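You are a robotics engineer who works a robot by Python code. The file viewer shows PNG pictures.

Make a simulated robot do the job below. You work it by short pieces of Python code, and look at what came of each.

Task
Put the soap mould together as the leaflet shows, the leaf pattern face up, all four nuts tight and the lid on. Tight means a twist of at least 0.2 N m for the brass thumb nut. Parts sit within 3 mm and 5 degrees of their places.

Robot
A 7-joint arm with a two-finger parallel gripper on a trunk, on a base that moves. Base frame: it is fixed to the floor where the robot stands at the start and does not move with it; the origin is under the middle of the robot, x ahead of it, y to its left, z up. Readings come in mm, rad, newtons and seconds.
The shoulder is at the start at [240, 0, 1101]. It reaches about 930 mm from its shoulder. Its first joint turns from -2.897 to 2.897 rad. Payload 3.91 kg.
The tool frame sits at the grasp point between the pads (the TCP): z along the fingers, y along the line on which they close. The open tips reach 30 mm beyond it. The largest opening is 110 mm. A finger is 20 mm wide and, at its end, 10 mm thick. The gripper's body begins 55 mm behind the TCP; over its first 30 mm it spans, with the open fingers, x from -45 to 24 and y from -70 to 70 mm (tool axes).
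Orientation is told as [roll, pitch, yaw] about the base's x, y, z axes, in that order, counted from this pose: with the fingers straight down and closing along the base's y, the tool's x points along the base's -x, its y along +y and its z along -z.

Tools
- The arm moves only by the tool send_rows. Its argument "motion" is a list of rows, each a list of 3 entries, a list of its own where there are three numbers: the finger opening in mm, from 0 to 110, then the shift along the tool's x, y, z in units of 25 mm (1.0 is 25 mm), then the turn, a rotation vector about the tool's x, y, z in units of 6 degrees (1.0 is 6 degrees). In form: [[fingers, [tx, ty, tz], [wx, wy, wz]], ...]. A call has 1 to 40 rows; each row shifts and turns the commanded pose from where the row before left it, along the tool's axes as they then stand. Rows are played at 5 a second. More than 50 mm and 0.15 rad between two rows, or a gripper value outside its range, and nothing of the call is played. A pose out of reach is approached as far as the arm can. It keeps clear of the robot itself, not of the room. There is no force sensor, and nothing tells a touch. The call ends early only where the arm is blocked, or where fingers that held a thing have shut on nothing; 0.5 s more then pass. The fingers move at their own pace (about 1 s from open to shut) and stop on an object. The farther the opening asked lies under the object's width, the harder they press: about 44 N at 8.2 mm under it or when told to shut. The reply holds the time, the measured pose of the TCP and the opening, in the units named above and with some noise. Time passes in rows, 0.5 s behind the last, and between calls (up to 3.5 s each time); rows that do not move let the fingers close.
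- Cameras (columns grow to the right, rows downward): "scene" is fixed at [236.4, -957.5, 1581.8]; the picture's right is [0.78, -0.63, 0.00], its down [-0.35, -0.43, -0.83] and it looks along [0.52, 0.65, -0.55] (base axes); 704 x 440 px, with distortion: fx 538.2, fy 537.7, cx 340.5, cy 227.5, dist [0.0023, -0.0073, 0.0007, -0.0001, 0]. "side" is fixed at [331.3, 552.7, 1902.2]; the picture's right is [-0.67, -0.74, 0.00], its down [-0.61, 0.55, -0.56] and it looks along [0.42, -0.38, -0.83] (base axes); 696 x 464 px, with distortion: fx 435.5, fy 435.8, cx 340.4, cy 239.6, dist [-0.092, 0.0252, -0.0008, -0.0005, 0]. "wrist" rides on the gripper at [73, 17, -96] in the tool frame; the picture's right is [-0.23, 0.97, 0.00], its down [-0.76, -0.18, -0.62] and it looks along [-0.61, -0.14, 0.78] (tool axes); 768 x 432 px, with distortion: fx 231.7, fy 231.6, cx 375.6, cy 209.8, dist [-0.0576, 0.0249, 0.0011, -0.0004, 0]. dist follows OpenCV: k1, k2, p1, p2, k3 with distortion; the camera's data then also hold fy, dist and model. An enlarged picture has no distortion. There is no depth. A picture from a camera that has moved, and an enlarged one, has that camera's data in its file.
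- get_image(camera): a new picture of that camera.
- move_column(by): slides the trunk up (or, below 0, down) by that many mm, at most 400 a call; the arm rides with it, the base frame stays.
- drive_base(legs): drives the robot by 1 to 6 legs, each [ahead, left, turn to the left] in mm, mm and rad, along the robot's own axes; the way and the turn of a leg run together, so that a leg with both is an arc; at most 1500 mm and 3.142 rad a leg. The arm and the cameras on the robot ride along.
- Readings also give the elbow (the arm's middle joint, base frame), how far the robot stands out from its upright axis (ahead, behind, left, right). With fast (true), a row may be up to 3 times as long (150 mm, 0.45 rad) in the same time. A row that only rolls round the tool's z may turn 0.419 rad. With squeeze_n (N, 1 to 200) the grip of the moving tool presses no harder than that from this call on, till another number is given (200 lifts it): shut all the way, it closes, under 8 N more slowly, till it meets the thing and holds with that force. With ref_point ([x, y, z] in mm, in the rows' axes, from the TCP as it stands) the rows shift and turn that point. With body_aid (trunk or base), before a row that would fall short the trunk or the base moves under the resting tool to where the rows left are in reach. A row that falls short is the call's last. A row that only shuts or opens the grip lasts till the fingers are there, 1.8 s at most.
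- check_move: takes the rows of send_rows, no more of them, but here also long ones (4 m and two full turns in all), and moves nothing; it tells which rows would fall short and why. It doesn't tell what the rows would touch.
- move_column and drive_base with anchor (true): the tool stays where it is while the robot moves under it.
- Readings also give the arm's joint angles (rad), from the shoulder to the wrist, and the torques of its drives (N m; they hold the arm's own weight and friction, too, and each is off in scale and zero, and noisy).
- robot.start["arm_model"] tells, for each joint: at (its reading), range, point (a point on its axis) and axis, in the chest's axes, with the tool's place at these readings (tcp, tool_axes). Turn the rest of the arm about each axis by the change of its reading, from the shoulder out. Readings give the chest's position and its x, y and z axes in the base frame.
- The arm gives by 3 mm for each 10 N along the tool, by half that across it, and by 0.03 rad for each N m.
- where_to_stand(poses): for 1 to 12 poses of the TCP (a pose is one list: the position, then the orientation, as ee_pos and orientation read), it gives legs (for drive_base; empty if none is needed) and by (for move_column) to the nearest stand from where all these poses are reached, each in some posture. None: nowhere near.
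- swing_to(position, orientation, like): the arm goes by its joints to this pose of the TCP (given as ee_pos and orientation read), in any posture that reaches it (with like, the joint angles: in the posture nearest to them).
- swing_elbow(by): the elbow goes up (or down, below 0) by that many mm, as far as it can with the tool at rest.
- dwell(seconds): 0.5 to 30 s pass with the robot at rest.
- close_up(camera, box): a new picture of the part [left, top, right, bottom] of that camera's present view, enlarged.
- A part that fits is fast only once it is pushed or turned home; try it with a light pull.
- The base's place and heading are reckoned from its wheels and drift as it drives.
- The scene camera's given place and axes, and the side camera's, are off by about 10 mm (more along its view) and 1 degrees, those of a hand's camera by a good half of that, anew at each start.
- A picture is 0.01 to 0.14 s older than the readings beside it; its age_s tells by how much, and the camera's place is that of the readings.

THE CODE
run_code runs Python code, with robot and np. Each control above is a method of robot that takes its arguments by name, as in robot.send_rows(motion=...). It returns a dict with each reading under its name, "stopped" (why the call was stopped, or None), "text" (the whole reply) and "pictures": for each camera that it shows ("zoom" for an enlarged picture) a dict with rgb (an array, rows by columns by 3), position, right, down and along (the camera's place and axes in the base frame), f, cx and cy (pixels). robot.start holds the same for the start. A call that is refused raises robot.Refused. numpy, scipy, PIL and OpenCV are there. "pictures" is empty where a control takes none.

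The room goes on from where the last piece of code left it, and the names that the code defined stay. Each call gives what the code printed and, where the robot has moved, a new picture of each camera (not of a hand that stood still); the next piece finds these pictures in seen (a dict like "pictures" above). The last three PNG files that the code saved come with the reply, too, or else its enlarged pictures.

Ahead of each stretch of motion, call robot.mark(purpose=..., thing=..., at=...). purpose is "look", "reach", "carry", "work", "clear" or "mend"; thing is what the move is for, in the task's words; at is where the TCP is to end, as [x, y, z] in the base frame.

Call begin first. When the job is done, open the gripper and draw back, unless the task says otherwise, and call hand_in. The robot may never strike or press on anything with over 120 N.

Request:
begin()

```text
The code runs in /workdir/runs/start0.
t: 0.0
ee_pos: [469.7, 297.2, 1157.4]
orientation: [-0.001, -0.001, 0.001]
gripper_width: 109.8
joint angles: [0.199, 1.962, -1.086, 1.97, -1.005, 1.822, -1.201]
joint torques: [1.96, 12.52, 5.59, -2.75, -0.14, -0.05, -0.09]
elbow: [566.6, -33.1, 1254.5]
trunk travel left (down, up): [-616.0, 66.0]
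robot x, y, heading: [1.5, -3.0, -0.003]
stands out: [641.0, 340.0, 367.0, 340.0]
chest position: [139.9, 1.0, 1099.9]
chest axes: [[1.0, 0.0, 0.0], [0.0, 1.0, 0.0], [0.0, 0.0, 1.0]]
at 0 s; pictures: scene, wrist, side
```

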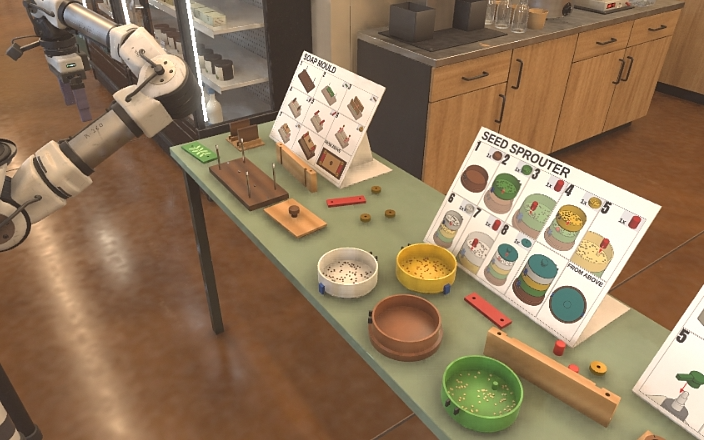

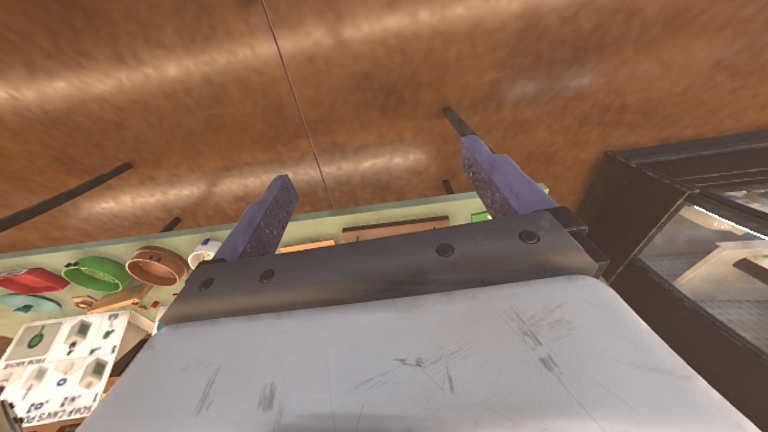

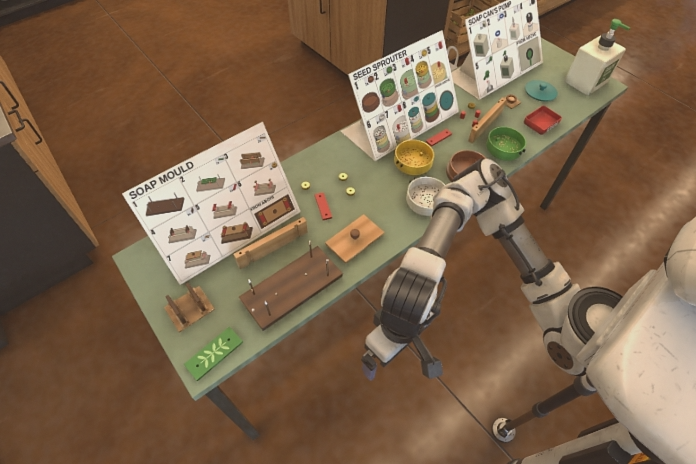

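```python
from PIL import Image
def zoom(cam, box, name):
    r = robot.close_up(camera=cam, box=box)
    p = r['pictures']['zoom']
    Image.fromarray(p['rgb']).save(name)
    print(name, p['rgb'].shape, {k:v for k,v in p.items() if k!='rgb'})
    return p
z1=zoom('side',[115,115,310,290],'leaf_side.png')
z2=zoom('scene',[265,45,395,195],'leaf_scene.png')
z3=zoom('side',[150,160,400,390],'parts_side.png')
print(robot.start.keys()); print(robot.start['arm_model'])
for k,p in robot.start['pictures'].items(): print(k,{a:b for a,b in p.items() if a!='rgb'})
```

```text
leaf_side.png (460, 696, 3) {'position': array([ 331.3,  552.7, 1902.2]), 'right': array([-0.6671, -0.745 ,  0.    ]), 'down': array([-0.615 ,  0.5507, -0.5644]), 'along': array([ 0.4205, -0.3765, -0.8255]), 'f': 1113.2, 'cx': 683.5, 'cy': 327.5, 'age_s': 0.063}
leaf_scene.png (442, 704, 3) {'position': array([ 236.4, -957.5, 1581.8]), 'right': array([ 0.78  , -0.6258,  0.    ]), 'down': array([-0.3457, -0.4309, -0.8336]), 'along': array([ 0.5216,  0.6502, -0.5524]), 'f': 1581.8, 'cx': 382.8, 'cy': 537.1, 'age_s': 0.035}
parts_side.png (460, 696, 3) {'position': array([ 331.3,  552.7, 1902.2]), 'right': array([-0.6671, -0.745 ,  0.    ]), 'down': array([-0.615 ,  0.5507, -0.5644]), 'along': array([ 0.4205, -0.3765, -0.8255]), 'f': 849.5, 'cx': 479.8, 'cy': 158.0, 'age_s': 0.063}
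dict_keys(['stopped', 'text', 't', 'ee_pos', 'orientation', 'gripper_width', 'joint angles', 'joint torques', 'elbow', 'trunk travel left (down, up)', 'robot x, y, heading', 'stands out', 'chest position', 'chest axes', 'pictures', 'arm_model'])
{'at': [0.19949, 1.9621, -1.08577, 1.9696, -1.00531, 1.82247, -1.20009], 'range': [[-2.86234, 2.86234], [-1.15192, 2.16421], [-2.56563, 2.56563], [0.03491, 2.56563], [-2.86234, 2.86234], [-2.00713, 2.00713], [-3.00197, 3.00197]], 'point': [[100.0, 0.0, 100.0], [100.0, 0.0, 0.0], [197.9, -19.8, 41.2], [426.2, -34.1, 152.5], [415.3, 76.3, 199.5], [329.3, 297.3, 260.5], [329.3, 297.3, 190.5]], 'axis': [[0.0, 0.0, -1.0], [-0.1981, -0.9802, 0.0], [0.9061, -0.1832, 0.3814], [-0.4231, -0.3901, 0.8178], [-0.351, 0.9027, 0.249], [-0.932, -0.3624, 0.0], [0.0, 0.0001, -1.0]], 'slides': [False, False, False, False, False, False, False], 'tcp': [329.3, 297.3, 55.5], 'tool_axes': [[-1.0, -0.0001, 0.0], [-0.0001, 1.0, 0.0001], [0.0, 0.0001, -1.0]]}
scene {'position': array([ 236.4, -957.5, 1581.8]), 'right': array([ 0.78  , -0.6258,  0.    ]), 'down': array([-0.3457, -0.4309, -0.8336]), 'along': array([ 0.5216,  0.6502, -0.5524]), 'f': 538.2, 'cx': 340.5, 'cy': 227.5, 'fy': 537.7, 'dist': array([ 0.0023, -0.0073,  0.0007, -0.0001,  0.    ]), 'model': 'radial', 'age_s': 0.035}
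wrist {'position': array([ 395.1,  314.5, 1252.7]), 'right': array([ 2.270e-01,  9.739e-01, -7.000e-04]), 'down': array([ 0.7627, -0.1772,  0.6221]), 'along': array([ 0.6057, -0.1417, -0.783 ]), 'f': 231.7, 'cx': 375.6, 'cy': 209.8, 'fy': 231.6, 'dist': array([-0.0576,  0.0249,  0.0011, -0.0004,  0.    ]), 'model': 'radial', 'age_s': 0.04}
side {'position': array([ 331.3,  552.7, 1902.2]), 'right': array([-0.6671, -0.745 ,  0.    ]), 'down': array([-0.615 ,  0.5507, -0.5644]), 'along': array([ 0.4205, -0.3765, -0.8255]), 'f': 435.5, 'cx': 340.4, 'cy': 239.6, 'fy': 435.8, 'dist': array([-0.092 ,  0.0252, -0.0008, -0.0005,  0.    ]), 'model': 'radial', 'age_s': 0.063}
at 0 s; pictures: leaf_side.png, leaf_scene.png, parts_side.png
```

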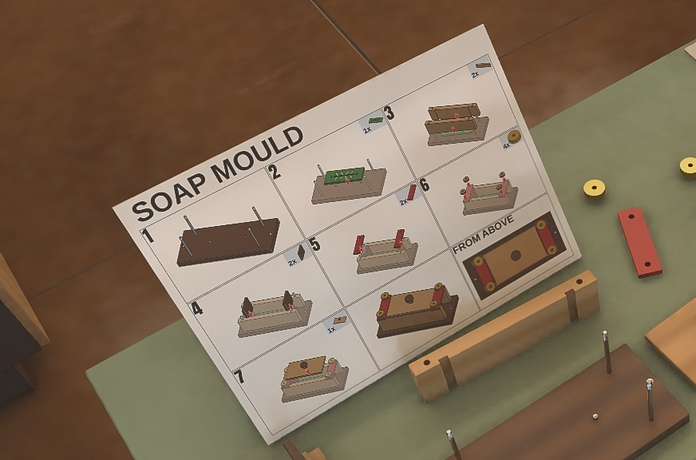

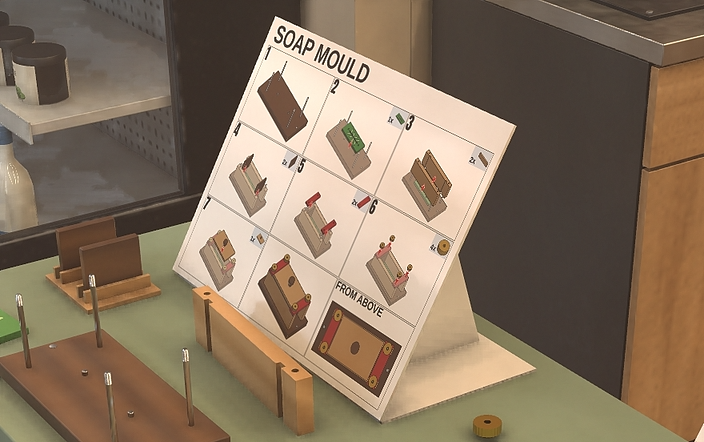

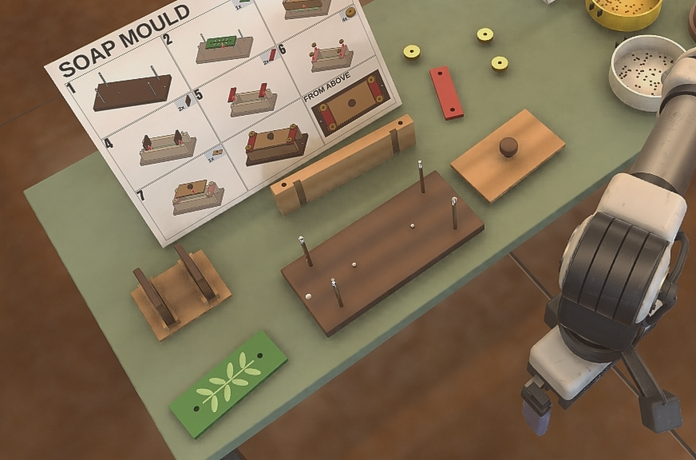

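```python
z1=zoom('side',[135,160,235,230],'a.png')
z2=zoom('side',[205,135,305,205],'b.png')
z3=zoom('side',[155,205,260,280],'c.png')
```

```text
a.png (460, 696, 3) {'position': array([ 331.3,  552.7, 1902.2]), 'right': array([-0.6671, -0.745 ,  0.    ]), 'down': array([-0.615 ,  0.5507, -0.5644]), 'along': array([ 0.4205, -0.3765, -0.8255]), 'f': 2796.3, 'cx': 1362.0, 'cy': 521.5, 'age_s': 0.063}
b.png (460, 696, 3) {'position': array([ 331.3,  552.7, 1902.2]), 'right': array([-0.6671, -0.745 ,  0.    ]), 'down': array([-0.615 ,  0.5507, -0.5644]), 'along': array([ 0.4205, -0.3765, -0.8255]), 'f': 2810.4, 'cx': 904.7, 'cy': 682.8, 'age_s': 0.063}
c.png (460, 696, 3) {'position': array([ 331.3,  552.7, 1902.2]), 'right': array([-0.6671, -0.745 ,  0.    ]), 'down': array([-0.615 ,  0.5507, -0.5644]), 'along': array([ 0.4205, -0.3765, -0.8255]), 'f': 2627.7, 'cx': 1159.8, 'cy': 211.3, 'age_s': 0.063}
at 0 s; pictures: a.png, b.png, c.png
```

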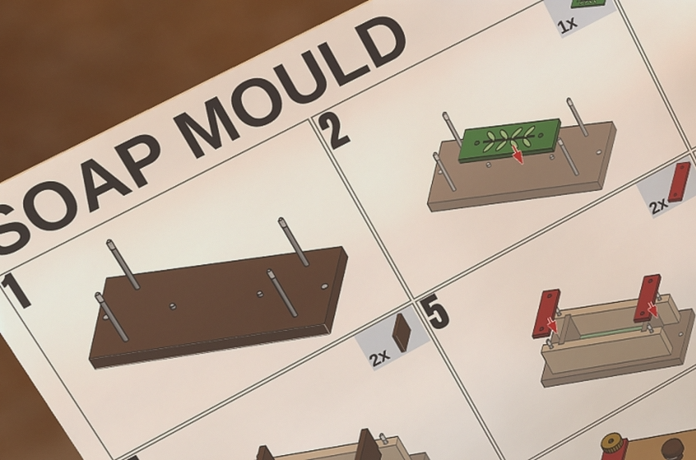

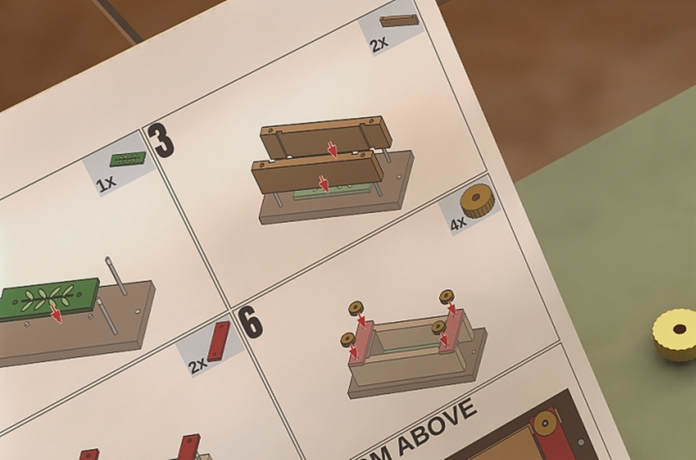

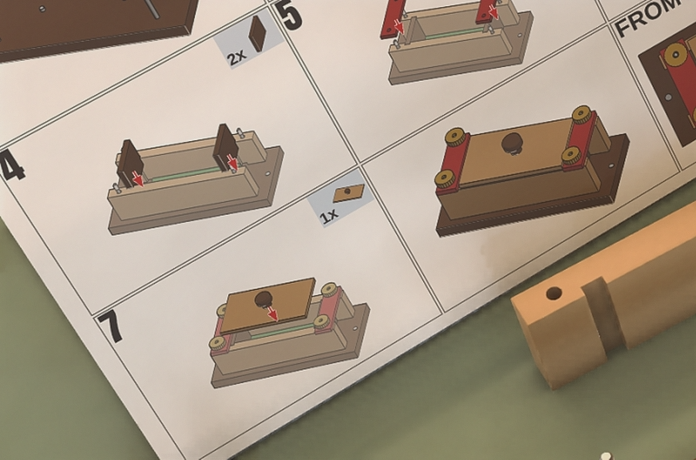

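```python
z1=zoom('side',[205,180,305,250],'a.png')
z2=zoom('side',[410,80,550,180],'b.png')
z3=zoom('scene',[440,280,680,440],'c.png')
```

```text
a.png (460, 696, 3) {'position': array([ 331.3,  552.7, 1902.2]), 'right': array([-0.6671, -0.745 ,  0.    ]), 'down': array([-0.615 ,  0.5507, -0.5644]), 'along': array([ 0.4205, -0.3765, -0.8255]), 'f': 2835.5, 'cx': 908.2, 'cy': 391.0, 'age_s': 0.063}
b.png (460, 696, 3) {'position': array([ 331.3,  552.7, 1902.2]), 'right': array([-0.6671, -0.745 ,  0.    ]), 'down': array([-0.615 ,  0.5507, -0.5644]), 'along': array([ 0.4205, -0.3765, -0.8255]), 'f': 1909.8, 'cx': -280.3, 'cy': 721.9, 'age_s': 0.063}
c.png (442, 704, 3) {'position': array([ 236.4, -957.5, 1581.8]), 'right': array([ 0.78  , -0.6258,  0.    ]), 'down': array([-0.3457, -0.4309, -0.8336]), 'along': array([ 0.5216,  0.6502, -0.5524]), 'f': 1483.8, 'cx': -253.5, 'cy': -144.7, 'age_s': 0.035}
at 0 s; pictures: a.png, b.png, c.png
```

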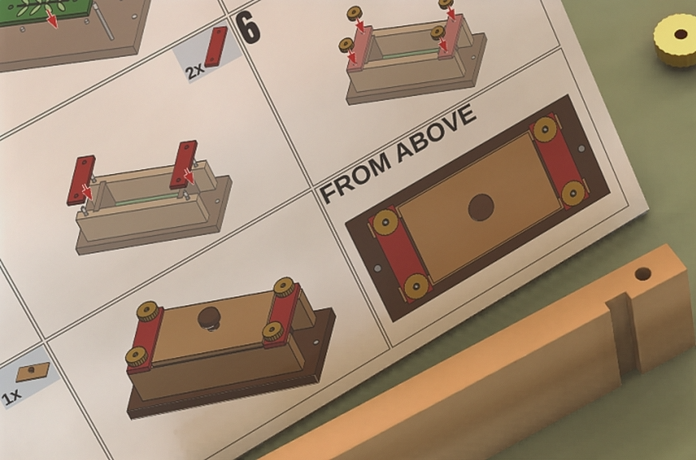

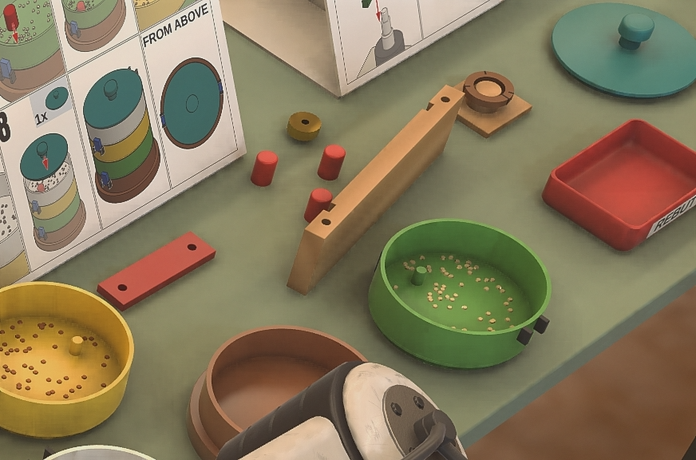

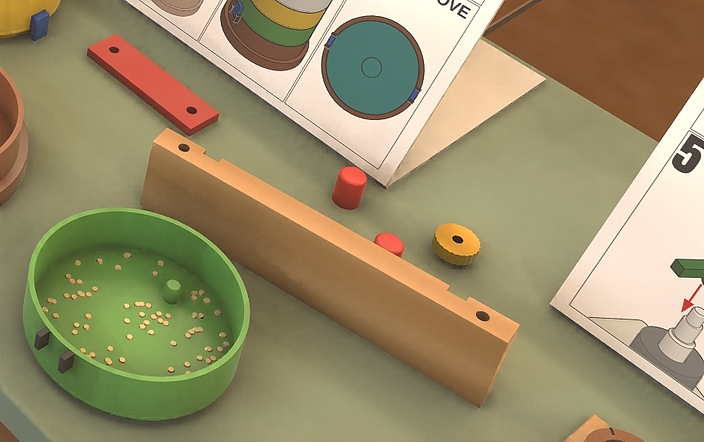

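```python
Z={}
def zoom(cam, box, name, show=True):
    r = robot.close_up(camera=cam, box=box)
    p = r['pictures']['zoom']; p['cam']=cam
    p['ee']=(r.get('ee_pos'), r.get('orientation'))
    Z[name]=p
    if show: Image.fromarray(p['rgb']).save(name+'.png')
    return p
zoom('side',[225,235,355,335],'base_side')
zoom('scene',[195,130,305,220],'base_scene')
zoom('side',[290,160,400,265],'nuts_side')
for k in Z: print(k,{a:b for a,b in Z[k].items() if a!='rgb'})
```

```text
base_side {'position': array([ 331.3,  552.7, 1902.2]), 'right': array([-0.6671, -0.745 ,  0.    ]), 'down': array([-0.615 ,  0.5507, -0.5644]), 'along': array([ 0.4205, -0.3765, -0.8255]), 'f': 1983.0, 'cx': 580.0, 'cy': 20.8, 'age_s': 0.063, 'cam': 'side', 'ee': (None, None)}
base_scene {'position': array([ 236.4, -957.5, 1581.8]), 'right': array([ 0.78  , -0.6258,  0.    ]), 'down': array([-0.3457, -0.4309, -0.8336]), 'along': array([ 0.5216,  0.6502, -0.5524]), 'f': 2636.8, 'cx': 795.3, 'cy': 478.3, 'age_s': 0.035, 'cam': 'scene', 'ee': (None, None)}
nuts_side {'position': array([ 331.3,  552.7, 1902.2]), 'right': array([-0.6671, -0.745 ,  0.    ]), 'down': array([-0.615 ,  0.5507, -0.5644]), 'along': array([ 0.4205, -0.3765, -0.8255]), 'f': 1900.0, 'cx': 327.6, 'cy': 348.5, 'age_s': 0.063, 'cam': 'side', 'ee': (None, None)}
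at 0 s; pictures: base_side.png, base_scene.png, nuts_side.png
```

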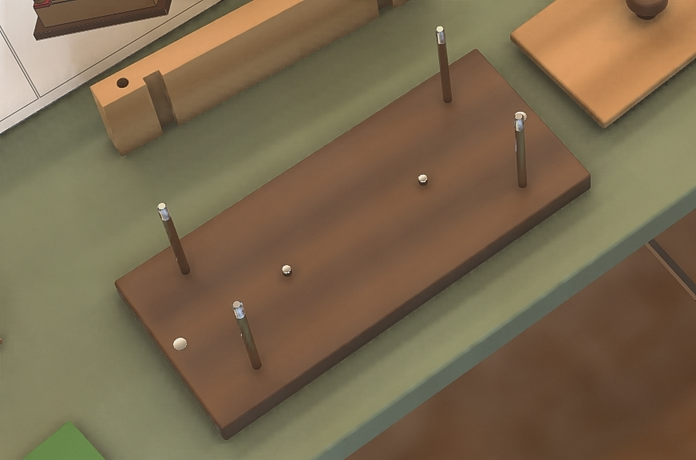

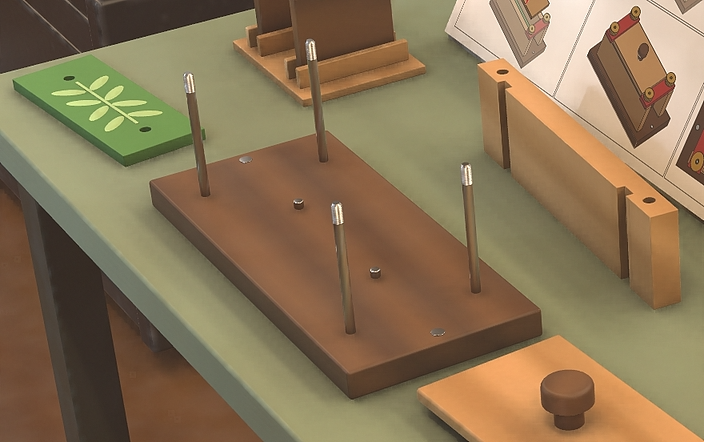

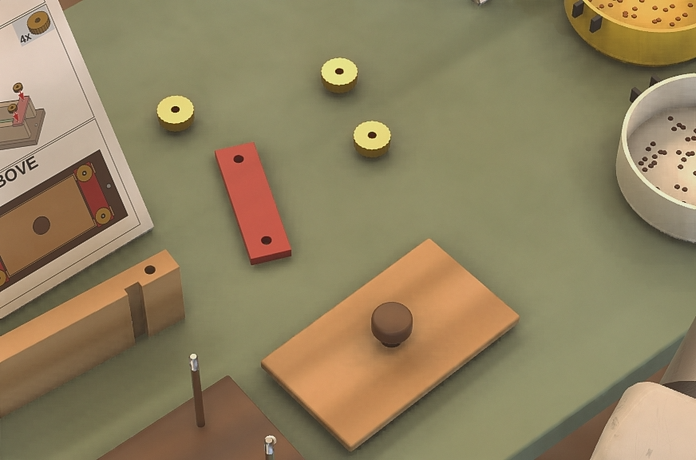

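```python
np.set_printoptions(precision=2, suppress=True, linewidth=160)
def ray(p,u,v):
    d = p['right']*(u-p['cx'])/p['f'] + p['down']*(v-p['cy'])/p.get('fy',p['f']) + p['along']
    return np.array(p['position'],float), d/np.linalg.norm(d)
def tri(obs):
    A=np.zeros((3,3)); b=np.zeros(3); R=[]
    for p,uv in obs:
        o,d=ray(p,*uv); M=np.eye(3)-np.outer(d,d); A+=M; b+=M@o; R.append((o,M))
    x=np.linalg.solve(A,b)
    return x,[round(float(np.linalg.norm(M@(x-o))),1) for o,M in R]
def onz(p,uv,z):
    o,d=ray(p,*uv); return o+d*(z-o[2])/d[2]
S,C=Z['base_side'],Z['base_scene']
pts={'At':((162,206),(309,41)),'Bt':((237,305),(188,74)),'Ct':((440,29),(465,164)),'Dt':((519,116),(336,204)),
'Ab':((185,272),(323,160)),'Bb':((257,367),(205,194)),'Cb':((447,100),(475,291)),'Db':((522,185),(350,332)),
'p1':((286,268),(298,201)),'p2':((423,177),(375,269)),'s1':((180,344),(245,160)),
'c1':((115,285),(326,130)),'c2':((222,430),(149,183)),'c3':((477,49),(542,311)),'c4':((591,177),(352,373))}
for k,(a,b) in pts.items(): print(k,*tri([(S,a),(C,b)]))
zoom('side',[150,275,260,385],'mat_side')
zoom('scene',[165,105,285,175],'mat_scene')
zoom('scene',[255,170,405,245],'nuts_scene')
```

```text
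At [908.78 361.45 923.23] [14.1, 14.1]
Bt [830.73 366.75 922.94] [14.3, 14.3]
Ct [895.48 167.39 923.03] [12.5, 12.5]
Dt [817.42 172.48 922.67] [12.2, 12.2]
Ab [908.76 362.01 843.99] [14.8, 14.8]
Bb [830.28 367.08 844.54] [15.0, 15.0]
Cb [895.56 167.95 843.46] [12.7, 12.7]
Db [817.31 173.33 843.45] [12.7, 12.7]
p1 [866.91 316.84 848.8 ] [13.7, 13.7]
p2 [859.9  216.62 848.97] [13.0, 13.0]
s1 [871.56 391.91 844.51] [14.5, 14.5]
c1 [930.94 397.77 843.22] [15.7, 15.7]
c2 [812.73 405.1  842.73] [14.6, 14.6]
c3 [913.65 127.9  841.69] [12.9, 12.9]
c4 [795.34 136.89 841.89] [14.1, 14.1]
at 0 s; pictures: mat_side.png, mat_scene.png, nuts_scene.png
```

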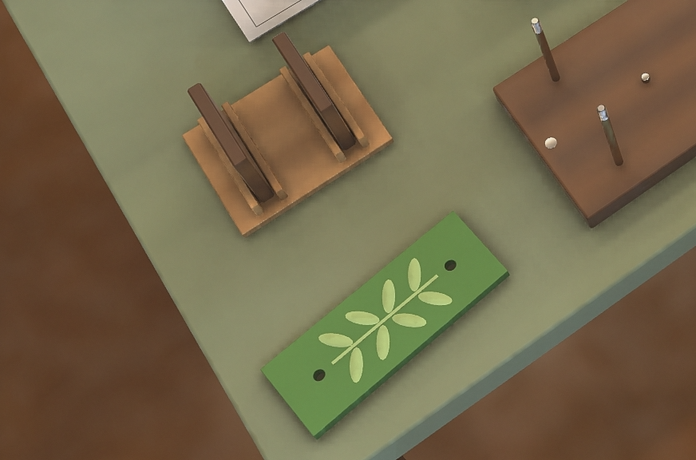

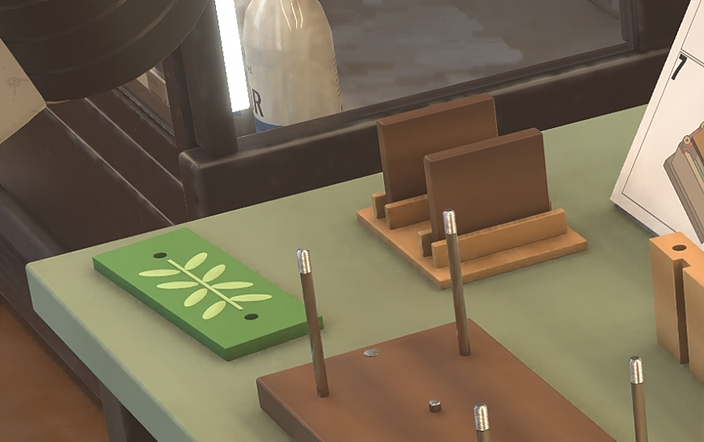

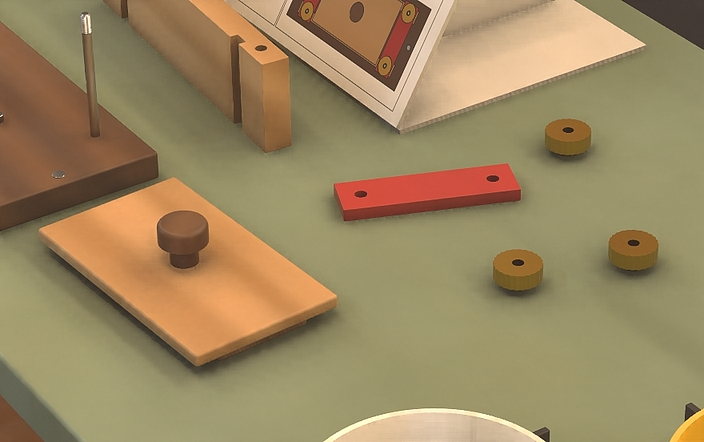

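```python
zoom('side',[330,300,446,390],'g_side')
zoom('scene',[10,40,128,130],'g_scene')
zoom('wrist',[200,100,580,300],'g_wrist')
print({a:b for a,b in Z['g_wrist'].items() if a!='rgb'})
r=robot.get_image(camera='wrist'); print(r.keys()); print(r['text'])
```

```text
{'position': array([ 395.1,  314.5, 1252.7]), 'right': array([ 0.23,  0.97, -0.  ]), 'down': array([ 0.76, -0.18,  0.62]), 'along': array([ 0.61, -0.14, -0.78]), 'f': 452.6, 'cx': 353.9, 'cy': 238.1, 'age_s': 0.04, 'cam': 'wrist', 'ee': (None, None)}
dict_keys(['stopped', 'text', 'taken', 'pictures'])
taken
at 0 s; pictures: g_side.png, g_scene.png, g_wrist.png
```

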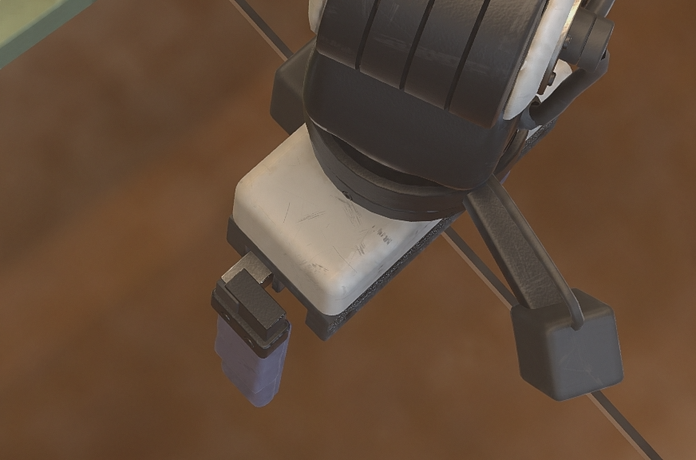

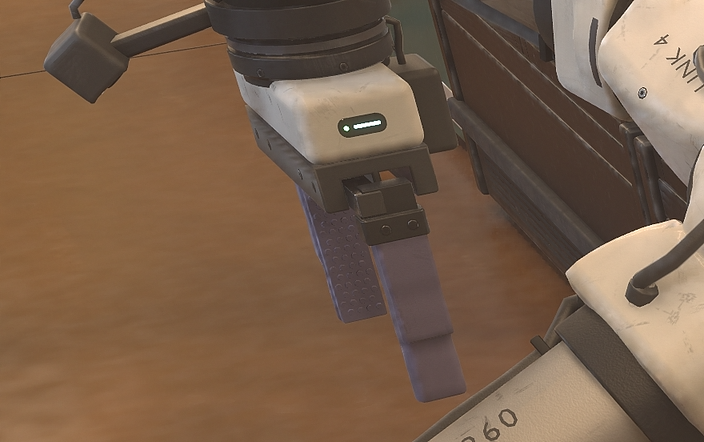

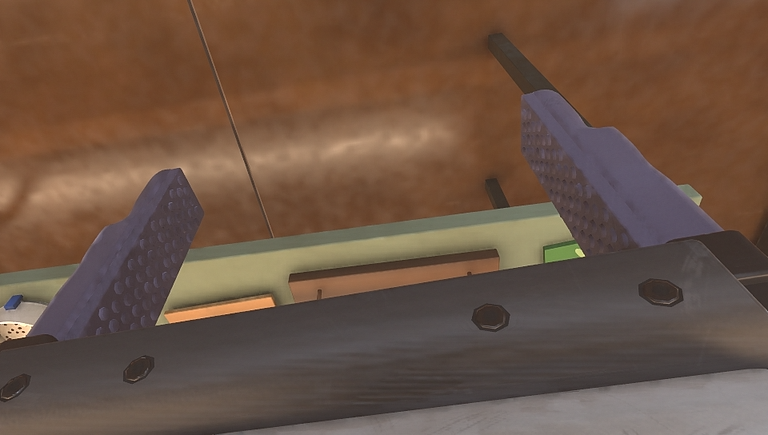

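```python
from scipy.spatial.transform import Rotation as Rot
import cv2
R0=np.diag([-1.,1,-1])
def Rof(o): return Rot.from_euler('xyz',o).as_matrix()@R0
def proj(p,X):
    d=np.atleast_2d(X)-p['position']
    return np.c_[p['cx']+p['f']*(d@p['right'])/(d@p['along']), p['cy']+p.get('fy',p['f'])*(d@p['down'])/(d@p['along'])]
st=robot.start
P=np.array(st['ee_pos']); R=Rof(st['orientation'])
w=st['pictures']['wrist']
with np.printoptions(precision=4):
    print(R.T@(w['position']-P), R.T@w['right'], R.T@w['down'], R.T@w['along'])
zoom('wrist',[225,160,353,232],'fl')
zoom('wrist',[420,125,548,197],'fr')
for n,s in (('fl',-1),('fr',1)):
    X=np.array([[10,s*54.9,30],[-10,s*54.9,30],[10,s*64.9,30],[10,s*54.9,0],[-10,s*54.9,0]])
    print(n,proj(Z[n],P+X@R.T))
for i in range(3):
    print(robot.get_image(camera='wrist')['pictures']['wrist']['position'])
```

```text
[ 74.4873  17.2792 -95.3919] [-0.228   0.9737 -0.    ] [-0.7631 -0.1786 -0.6212] [-0.6048 -0.1415  0.7837]
fl [[389.76 155.98]
 [467.17 296.57]
 [306.01 173.61]
 [292.93 332.14]
 [392.33 481.36]]
fr [[262.87 149.33]
 [261.52 320.74]
 [368.02 127.19]
 [375.41 301.  ]
 [362.51 490.64]]
[ 395.1  314.5 1252.7]
[ 395.1  314.5 1252.7]
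[ 395.1  314.5 1252.7]
at 0 s; pictures: fl.png, fr.png
```

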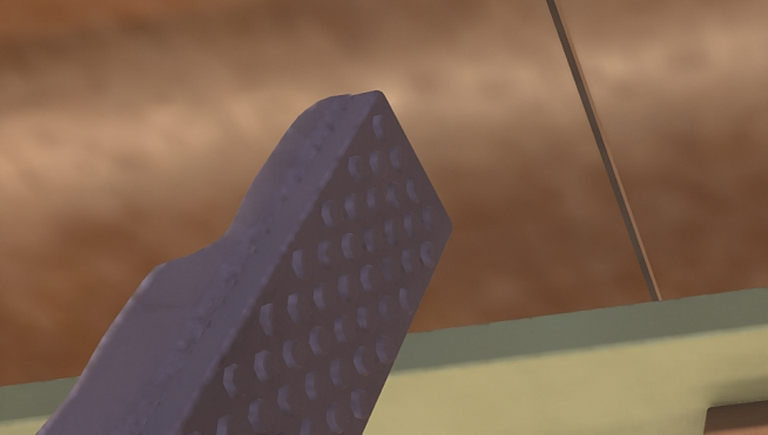

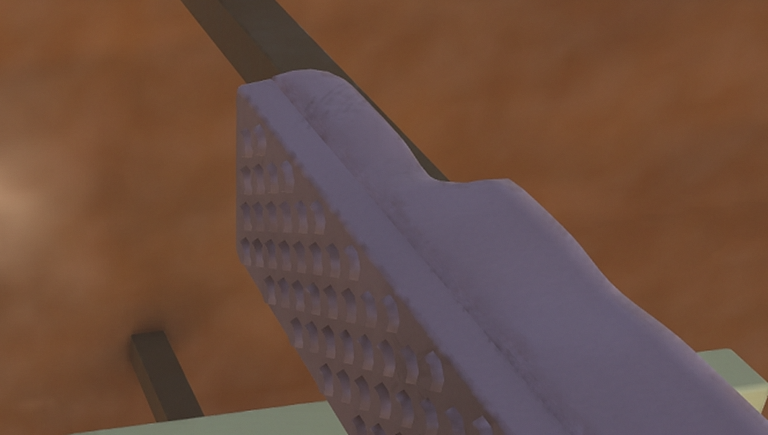

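```python
zoom('side',[420,80,536,157],'far_side')
zoom('scene',[450,285,660,435],'far_scene')
zoom('wrist',[270,170,560,270],'w0_base')
```

```text
at 0 s; pictures: far_side.png, far_scene.png, w0_base.png
```

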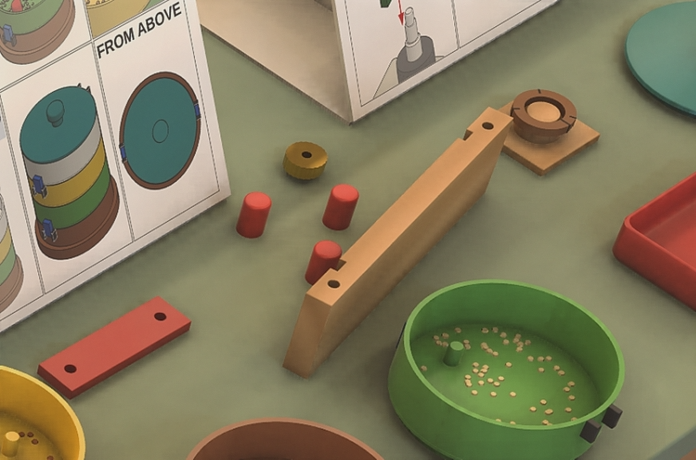

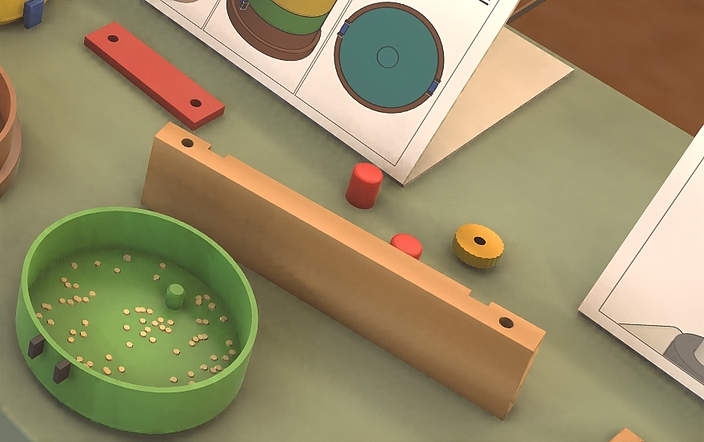

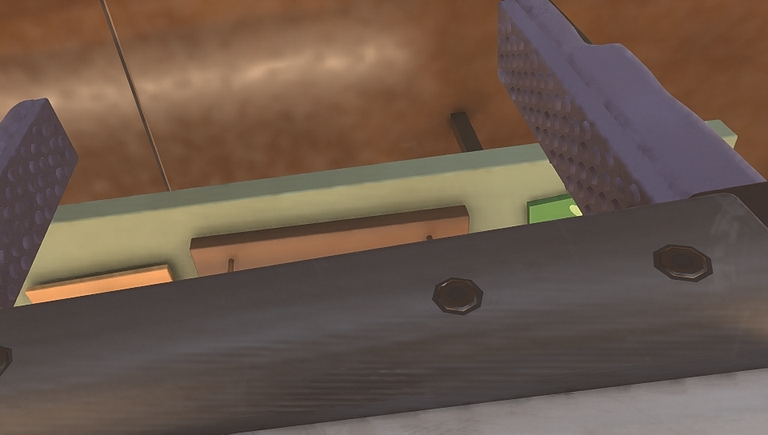

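```python
from scipy.optimize import least_squares
OBS=[]
def ob(pic,**k):
    for n,uv in k.items(): OBS.append((pic,n,np.array(uv,float)))
for k,(a,b) in pts.items():
    OBS.append(('base_side',k,np.array(a,float))); OBS.append(('base_scene',k,np.array(b,float)))
ob('mat_side',m1=(319,375),m2=(450,265),ma=(262,369),mb=(316,434),mc=(509,272),e1a=(199,83),e1b=(246,159),e2a=(285,32),e2b=(333,104))
ob('mat_scene',m1=(161,255),m2=(252,317),ma=(186,226),mb=(92,256),mc=(225,348),e1a=(495,98),e1b=(383,125),e2a=(543,132),e2b=(431,162))
ob('base_side',w1a=(123,83)); ob('base_scene',w1a=(502,72),w1b=(648,200))
ob('nuts_side',w1b=(150,270),s1a=(238,159),s1b=(266,240),n1=(175,109),n2=(339,71),n3=(372,135),l1=(262,363),l2=(430,238),l3=(519,316),l4=(351,445),kn=(392,318))
ob('nuts_scene',s1a=(493,178),s1b=(361,194),n1=(568,130),n2=(633,243),n3=(518,262),l1=(174,178),l2=(338,296),l3=(198,357),l4=(39,230),kn=(182,221))
ob('far_side',w2a=(333,284),w2b=(488,126),s2a=(70,369),s2b=(160,317),n4=(306,155))
ob('far_scene',w2a=(187,143),w2b=(506,323),s2a=(113,38),s2b=(195,103),n4=(480,241))
ob('w0_base',c4=(191,251),c2=(469,216),Db=(232,259),Bb=(429,237),l3=(26,291),l4=(171,268))
TOOLPT={'fLa':[10,-54.9,30],'fLb':[-10,-54.9,30],'fRa':[10,54.9,30],'fRb':[-10,54.9,30],'fLoa':[10,-64,30],'fLob':[-10,-64,30],'fRoa':[9,63,29]}
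ob('fl',fLa=(381,89),fLb=(453,226)); ob('fr',fRa=(238,85),fRb=(238,253))
ob('g_scene',fRa=(342,323),fRb=(386,314),fLoa=(418,404),fLob=(467,392)); ob('g_side',fRoa=(260,406))
def corr(p,d):
    q=dict(p); Rm=np.c_[p['right'],p['down'],p['along']]
    U,_,V=np.linalg.svd(Rm); Rm=U@V
    q['position']=p['position']+Rm@d[:3]; Rm=Rm@Rot.from_rotvec(d[3:]).as_matrix()
    q['right'],q['down'],q['along']=Rm.T; return q
names=sorted({n for _,n,_ in OBS if n not in TOOLPT})
X0=np.array([tri([(Z[p],uv) for p,m,uv in OBS if m==n])[0] for n in names])
levels=[['At','Bt','Ct','Dt'],['Ab','Bb','Cb','Db'],['m1','m2','ma','mb','mc'],['w1a','w1b','w2a','w2b'],['s1a','s1b','s2a','s2b'],['n1','n2','n3','n4'],['l1','l2','l3','l4'],['e1a','e1b','e2a','e2b']]
ci={'scene':0,'side':1,'wrist':2}
def res(x):
    D=x[:18].reshape(3,6); X=dict(zip(names,x[18:].reshape(-1,3))); out=[]
    cp={k:corr(Z[k],D[ci[Z[k]['cam']]]) for k in {o[0] for o in OBS}}
    for p,n,uv in OBS:
        if n in TOOLPT: out+=list((proj(cp[p],P+R@TOOLPT[n])[0]-uv)/(8 if Z[p]['cam']=='wrist' else 4))
        else: out+=list((proj(cp[p],X[n])[0]-uv)/1.0)
    for L in levels:
        z=np.array([X[n][2] for n in L]); out+=list((z-z.mean())/0.3)
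    for a in 'ABCD': out+=list((X[a+'t']-X[a+'b'])[:2]/0.3)
    out+=list((D/np.array([[10,10,15,.017,.017,.017]]*2+[[5,5,8,.01,.01,.01]])).ravel())
    return np.array(out)
s=least_squares(res,np.r_[np.zeros(18),X0.ravel()],x_scale='jac')
D0=s.x[:18].reshape(3,6); X1=dict(zip(names,s.x[18:].reshape(-1,3)))
print(s.cost); print(D0*[1,1,1,57.3,57.3,57.3])
for n in names: print(n,X1[n])
```

```text
32.54771511654199
[[-5.49 -4.86 -0.23 -0.77 -0.74 -0.28]
 [ 5.9   2.86  6.66 -0.02 -0.21  0.1 ]
 [ 2.11  7.22 -2.55 -0.16 -0.06 -0.3 ]]
Ab [891.46 364.25 838.67]
At [891.45 364.16 918.14]
Bb [813.82 368.89 838.68]
Bt [813.86 368.84 918.05]
Cb [879.77 171.73 838.67]
Ct [879.77 171.68 918.22]
Db [802.07 176.4  838.6 ]
Dt [802.12 176.31 918.12]
c1 [913.27 400.14 837.7 ]
c2 [796.12 406.76 836.91]
c3 [898.09 132.23 837.04]
c4 [780.98 140.35 837.26]
e1a [1017.95  543.86  885.15]
e1b [950.51 548.54 885.26]
e2a [1013.63  483.99  885.38]
e2b [946.94 488.13 885.31]
kn [847.99  30.97 860.81]
l1 [892.47 108.03 834.67]
l2 [893.38 -48.31 834.82]
l3 [803.52 -47.99 834.68]
l4 [803.53 108.5  834.67]
m1 [827.93 588.17 828.78]
m2 [833.39 489.05 828.74]
ma [854.54 612.51 828.9 ]
mb [797.42 608.7  828.98]
mc [805.24 463.93 828.86]
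n1 [1106.03    8.91  835.04]
n2 [1052.81 -106.45  835.03]
n3 [990.29 -82.28 835.07]
n4 [ 999.7  -718.04  834.99]
p1 [850.33 319.45 843.53]
p2 [844.07 219.97 844.01]
s1 [854.5  394.02 838.92]
s1a [1042.68    2.01  828.85]
s1b [972.41  35.44 828.83]
s2a [ 972.69 -454.55  828.88]
s2b [ 965.86 -531.98  828.86]
w1a [999.24 325.19 880.6 ]
w1b [973.83 134.3  880.66]
w2a [ 883.87 -579.7   880.62]
w2b [ 911.02 -772.18  880.64]
at 0 s; pictures: none, as the robot has not moved
```

```python
LOG=[]
def show(r):
    LOG.append(r)
    print('t',r['t'],'pos',r['ee_pos'],'ori',r['orientation'],'w',r['gripper_width'],'stopped',r['stopped'])
    print('  q',r['joint angles'],'tau',r['joint torques'],'elbow',r['elbow'],'base',r['robot x, y, heading'],'chest',r['chest position'])
robot.mark(purpose='reach',thing='leaf pattern plate',at=[831,539,853])
r=robot.drive_base(legs=[[200,160,0]]); show(r); print(r['text'])
```

```text
t 2.2 pos [667.7, 456.5, 1157.1] ori [0.0, -0.001, -0.005] w 109.8 stopped None
  q [0.199, 1.962, -1.086, 1.97, -1.005, 1.822, -1.201] tau [1.96, 12.25, 5.64, -2.99, 0.03, 0.01, -0.02] elbow [758.9, 126.3, 1253.4] base [195.6, 163.3, -0.005] chest [337.1, 161.2, 1101.3]
t: 2.2
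ee_pos: [667.7, 456.5, 1157.1]
orientation: [0.0, -0.001, -0.005]
gripper_width: 109.8
joint angles: [0.199, 1.962, -1.086, 1.97, -1.005, 1.822, -1.201]
joint torques: [1.96, 12.25, 5.64, -2.99, 0.03, 0.01, -0.02]
elbow: [758.9, 126.3, 1253.4]
trunk travel left (down, up): [-616.0, 66.0]
robot x, y, heading: [195.6, 163.3, -0.005]
stands out: [641.0, 340.0, 368.0, 340.0]
chest position: [337.1, 161.2, 1101.3]
chest axes: [[1.0, -0.0043, -0.0003], [0.0043, 1.0, -0.0003], [0.0003, 0.0003, 1.0]]
at 2 s; pictures: scene, wrist, side
```

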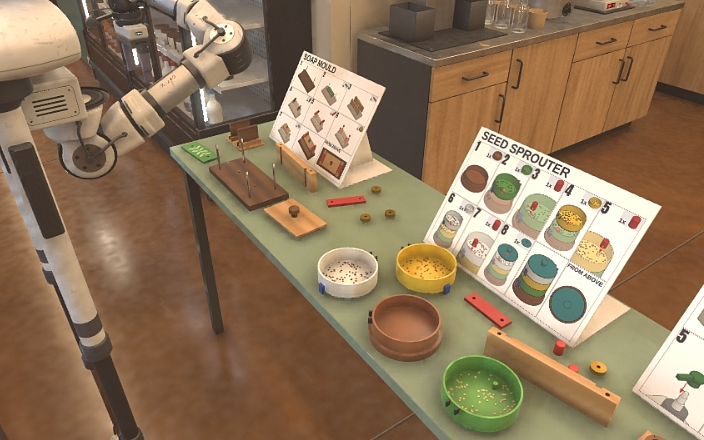

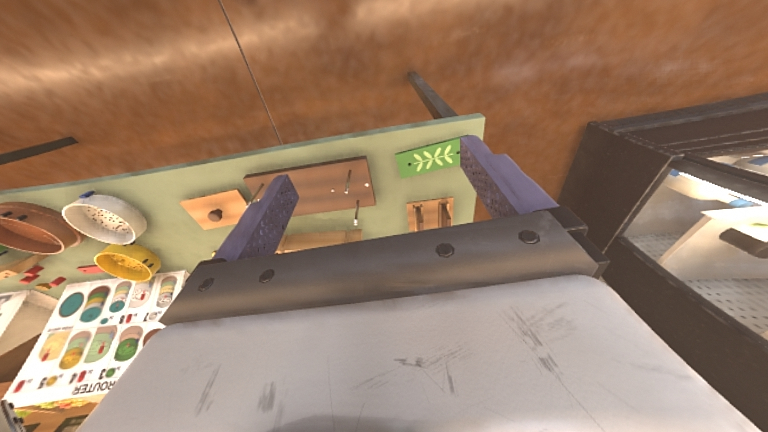

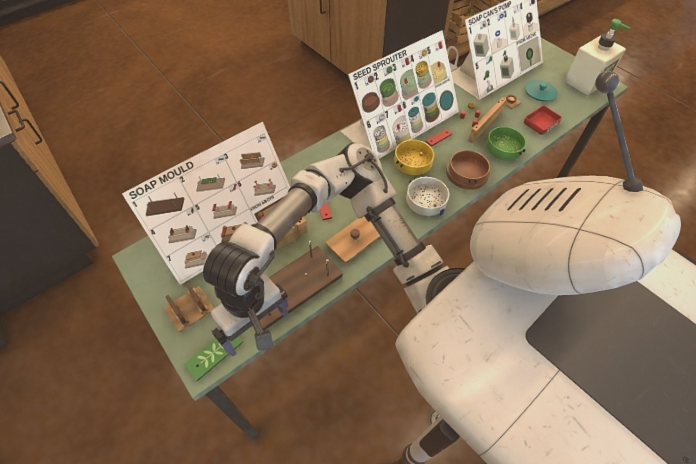

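```python
import time
FF={'wrist':1400.,'side':2700.,'scene':3200.}
TILE={'wrist':(128,72),'side':(116,77),'scene':(118,74)}
SZ={'wrist':(768,432),'side':(696,464),'scene':(704,440)}
def pano(cam,box,name):
    tw,th=TILE[cam]; f=FF[cam]; l,t,rr,b=box
    l=max(l,0);t=max(t,0);rr=min(rr,SZ[cam][0]);b=min(b,SZ[cam][1])
    nx=max(1,int(np.ceil((rr-l-tw)/(tw*.88)))+1); ny=max(1,int(np.ceil((b-t-th)/(th*.85)))+1)
    T=[]
    for y in np.linspace(t,max(t,b-th),ny):
        for x in np.linspace(l,max(l,rr-tw),nx):
            x=min(int(x),SZ[cam][0]-tw); y=min(int(y),SZ[cam][1]-th)
            T.append(robot.close_up(camera=cam,box=[x,y,x+tw,y+th])['pictures']['zoom'])
    ex=np.array([[(-p['cx'])/p['f'],(-p['cy'])/p['f'],(p['rgb'].shape[1]-1-p['cx'])/p['f'],(p['rgb'].shape[0]-1-p['cy'])/p['f']] for p in T])*f
    cx,cy=-np.floor(ex[:,0].min()),-np.floor(ex[:,1].min()); W,H=int(ex[:,2].max()+cx)+1,int(ex[:,3].max()+cy)+1
    acc=np.zeros((H,W,3),np.float32); wt=np.zeros((H,W),np.float32)
    for p in T:
        s=f/p['f']; M=np.array([[s,0,cx-s*p['cx']],[0,s,cy-s*p['cy']]])
        m=np.zeros(p['rgb'].shape[:2],np.float32); m[2:-2,2:-2]=1
        acc+=cv2.warpAffine(p['rgb'].astype(np.float32)*m[...,None],M,(W,H)); wt+=cv2.warpAffine(m,M,(W,H))
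    q={k:T[0][k] for k in ('position','right','down','along')}
    q.update(rgb=(acc/np.maximum(wt,1e-3)[...,None]).clip(0,255).astype(np.uint8),f=f,cx=cx,cy=cy,cam=cam,r={k:v for k,v in LOG[-1].items() if k!='pictures'})
    Z[name]=q; return q
def view(name,box=None,scale=1,out='v.png',marks=None):
    im=Z[name]['rgb']; 
    if box is None: box=[0,0,im.shape[1],im.shape[0]]
    box=[int(v) for v in box]; box[0]=max(box[0],0); box[1]=max(box[1],0)
    c=im[box[1]:box[3],box[0]:box[2]]
    c=cv2.resize(c,None,fx=scale,fy=scale,interpolation=cv2.INTER_CUBIC if scale>=1 else cv2.INTER_AREA).copy()
    if marks is not None:
        for u,v in marks: cv2.drawMarker(c,(int(round((u-box[0]+.5)*scale-.5)),int(round((v-box[1]+.5)*scale-.5))),(0,255,255),cv2.MARKER_CROSS,9,1)
    Image.fromarray(c).save(out)
t0=time.time()
pano('wrist',[170,110,500,260],'W1'); print(time.time()-t0, Z['W1']['rgb'].shape)
view('W1',scale=.6)
def camtool(p):
    P=np.array(p['r']['ee_pos']);R=Rof(p['r']['orientation'])
    with np.printoptions(precision=4): print(R.T@(p['position']-P), R.T@p['right'], R.T@p['down'], R.T@p['along'])
camtool(Z['W1']); print(seen['wrist']['position'],Z['W1']['position'], r['pictures'].keys())
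```

```text
4.052894353866577 (943, 2056, 3)
[ 74.1925  17.0288 -93.5742] [-0.2267  0.974   0.0019] [-0.7617 -0.1761 -0.6235] [-0.607  -0.1428  0.7818]
[ 593.5  473.9 1250.6] [ 593.5  473.9 1250.6] dict_keys([])
at 2 s; pictures: v.png
```

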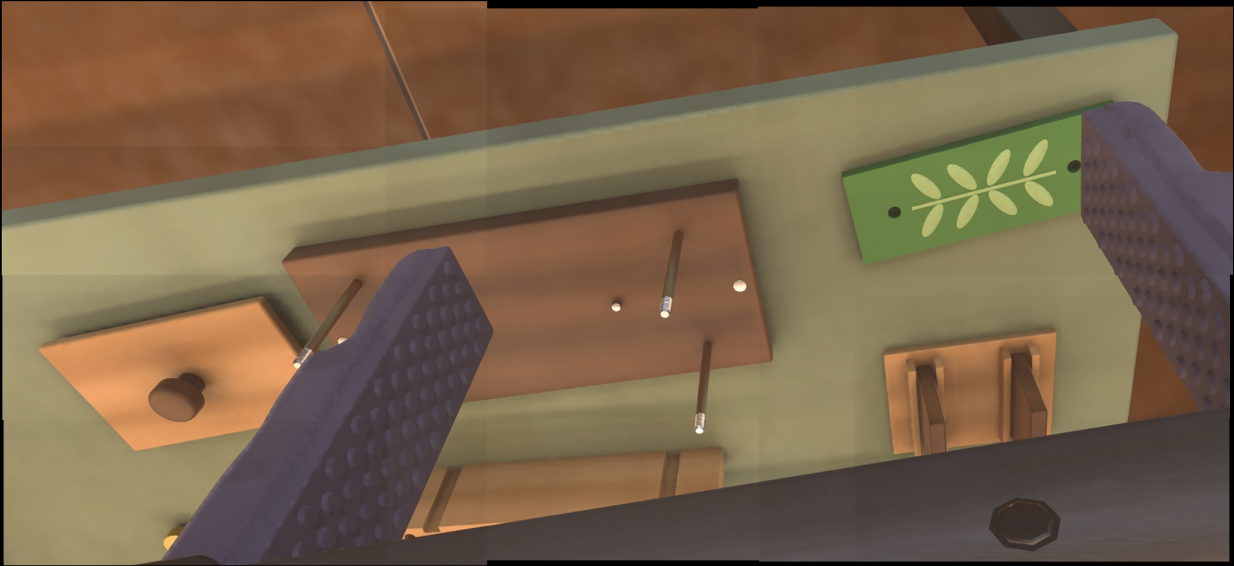

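```python
CMD=np.array([667.7,456.7,1156.8,0,0,-0.005]); GW=110
def plan(wps,start=None,win=0.4,g0=None):
    """wps: list of (pose6, speed mm/s, opening or None); world frame, euler angles"""
    cur=np.array(CMD if start is None else start,float); dt=0.01; g=GW if g0 is None else g0
    path=[cur]; gs=[g]
    for pose,v,gg in wps:
        pose=np.array(pose,float); g=g if gg is None else gg
        T=max(np.linalg.norm(pose[:3]-cur[:3])/v, np.linalg.norm(pose[3:]-cur[3:])/0.70, 0.05)
        n=int(np.ceil(T/dt))
        for i in range(1,n+1): path.append(cur+(pose-cur)*i/n); gs.append(g)
        cur=pose
    k=max(1,int(win/dt)); path=np.array([path[0]]*k+path+[path[-1]]*k)
    sm=np.array([path[i:i+k+1].mean(0) for i in range(len(path)-k)])
    gs=[gs[1]]*(k//2+1)+gs[1:]+[gs[-1]]*k
    n=int(np.ceil((len(sm)-1)*dt/0.2)); idx=np.linspace(0,len(sm)-1,n+1).round().astype(int)
    return torows(sm[idx],[gs[i] for i in idx[1:]]), sm[idx]
def torows(ps,gs):
    rows=[]
    for a,b,g in zip(ps[:-1],ps[1:],gs):
        Ra,Rb=Rof(a[3:]),Rof(b[3:])
        rows.append([float(g),(Ra.T@(b[:3]-a[:3])/25).tolist(),(Rot.from_matrix(Ra.T@Rb).as_rotvec()/np.radians(6)).tolist()])
    return rows
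def meas(r=None):
    r=r or LOG[-1]; m=np.r_[r['ee_pos'],r['orientation']]; m[5]+=2*np.pi*np.round((CMD[5]-m[5])/(2*np.pi)); return m
def go(wps,win=0.4,**kw):
    global CMD,GW
    rows,ps=plan(wps,win=win)
    assert len(rows)<=40,len(rows)
    r=robot.send_rows(motion=rows,**kw); CMD=ps[-1].copy(); GW=rows[-1][0]; r['cmd']=CMD.copy(); show(r)
    e=meas()-CMD; print('  rows',len(rows),'meas-cmd',e[:3],e[3:]*1000,'mrad')
    if r['stopped']: print(r['text'])
    return r
def grip(g,n=1,**kw):
    global GW
    r=robot.send_rows(motion=[[g,[0,0,0],[0,0,0]]]*n,**kw); GW=g; r['cmd']=CMD.copy(); show(r)
    e=meas()-CMD; print('  meas-cmd',e[:3],e[3:]*1000,'mrad'); return r
def pose(p,yaw,roll=0,pitch=0): return np.r_[p,roll,pitch,yaw]
rad=np.radians
wp=[(pose([831,539,975],rad(-86.85)),200,82),(pose([831,539,935],rad(-86.85)),150,None)]
rows,ps=plan(wp); print(robot.check_move(motion=rows)['text'])
r=go(wp); print(r['pictures'].keys())
```

```text
every row is in reach
t 5.5 pos [831.9, 538.9, 936.2] ori [-0.002, -0.004, -1.514] w 82.0 stopped None
  q [0.033, 1.777, -1.672, 1.613, -1.367, 1.468, -0.073] tau [1.98, 17.22, 6.87, -0.84, -0.15, -0.03, -0.08] elbow [790.1, 182.9, 1172.1] base [196.0, 163.6, -0.007] chest [337.2, 161.2, 1101.5]
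  rows 15 meas-cmd [ 0.9 -0.1  1.2] [-2.   -4.    1.82] mrad
dict_keys([])
at 6 s; pictures: scene, wrist, side
```

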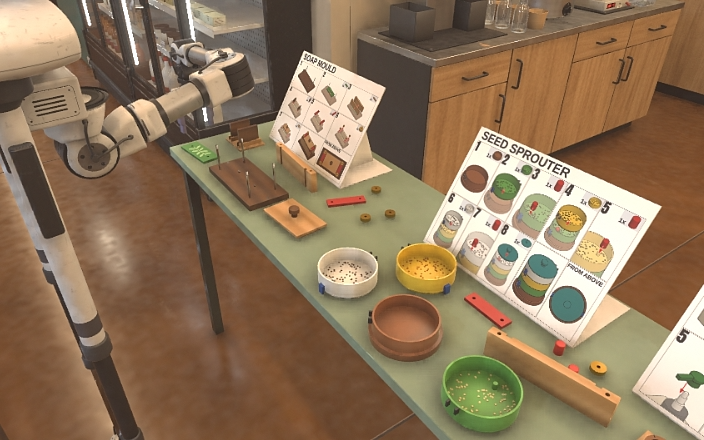

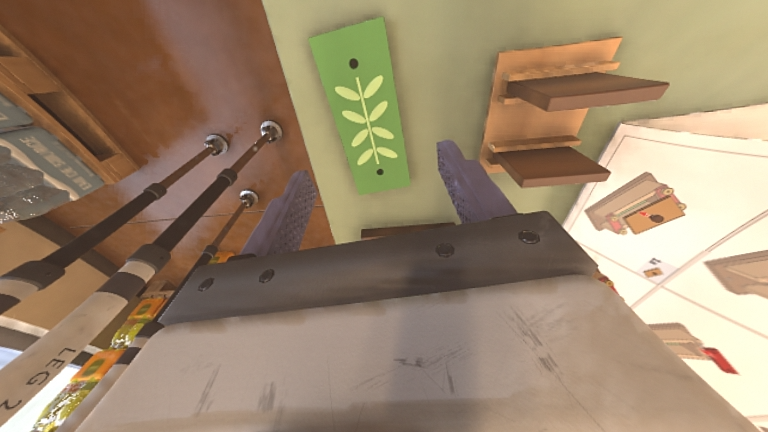

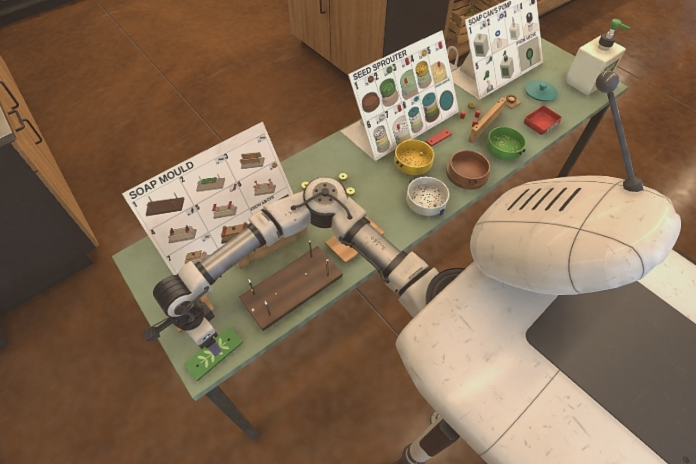

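```python
pano('wrist',[270,5,680,245],'W2'); camtool(Z['W2']); print(Z['W2']['rgb'].shape)
view('W2',box=[0,0,1300,1500],scale=.7,out='a.png')
view('W2',box=[1200,100,2700,1250],scale=.7,out='b.png')
pano('side',[150,300,266,385],'S2'); pano('scene',[150,90,268,170],'C2')
a,b=Z['S2']['rgb'],Z['C2']['rgb']; h=min(a.shape[0],b.shape[0])
Image.fromarray(np.hstack([a[:h],b[:h]])).save('c.png'); print(a.shape,b.shape)
```

```text
[ 72.8999  14.6964 -93.5219] [-0.2286  0.9735 -0.0001] [-0.7626 -0.1793 -0.6215] [-0.6051 -0.1421  0.7834]
(1509, 2566, 3)
(551, 757, 3) (477, 703, 3)
at 6 s; pictures: a.png, b.png, c.png
```

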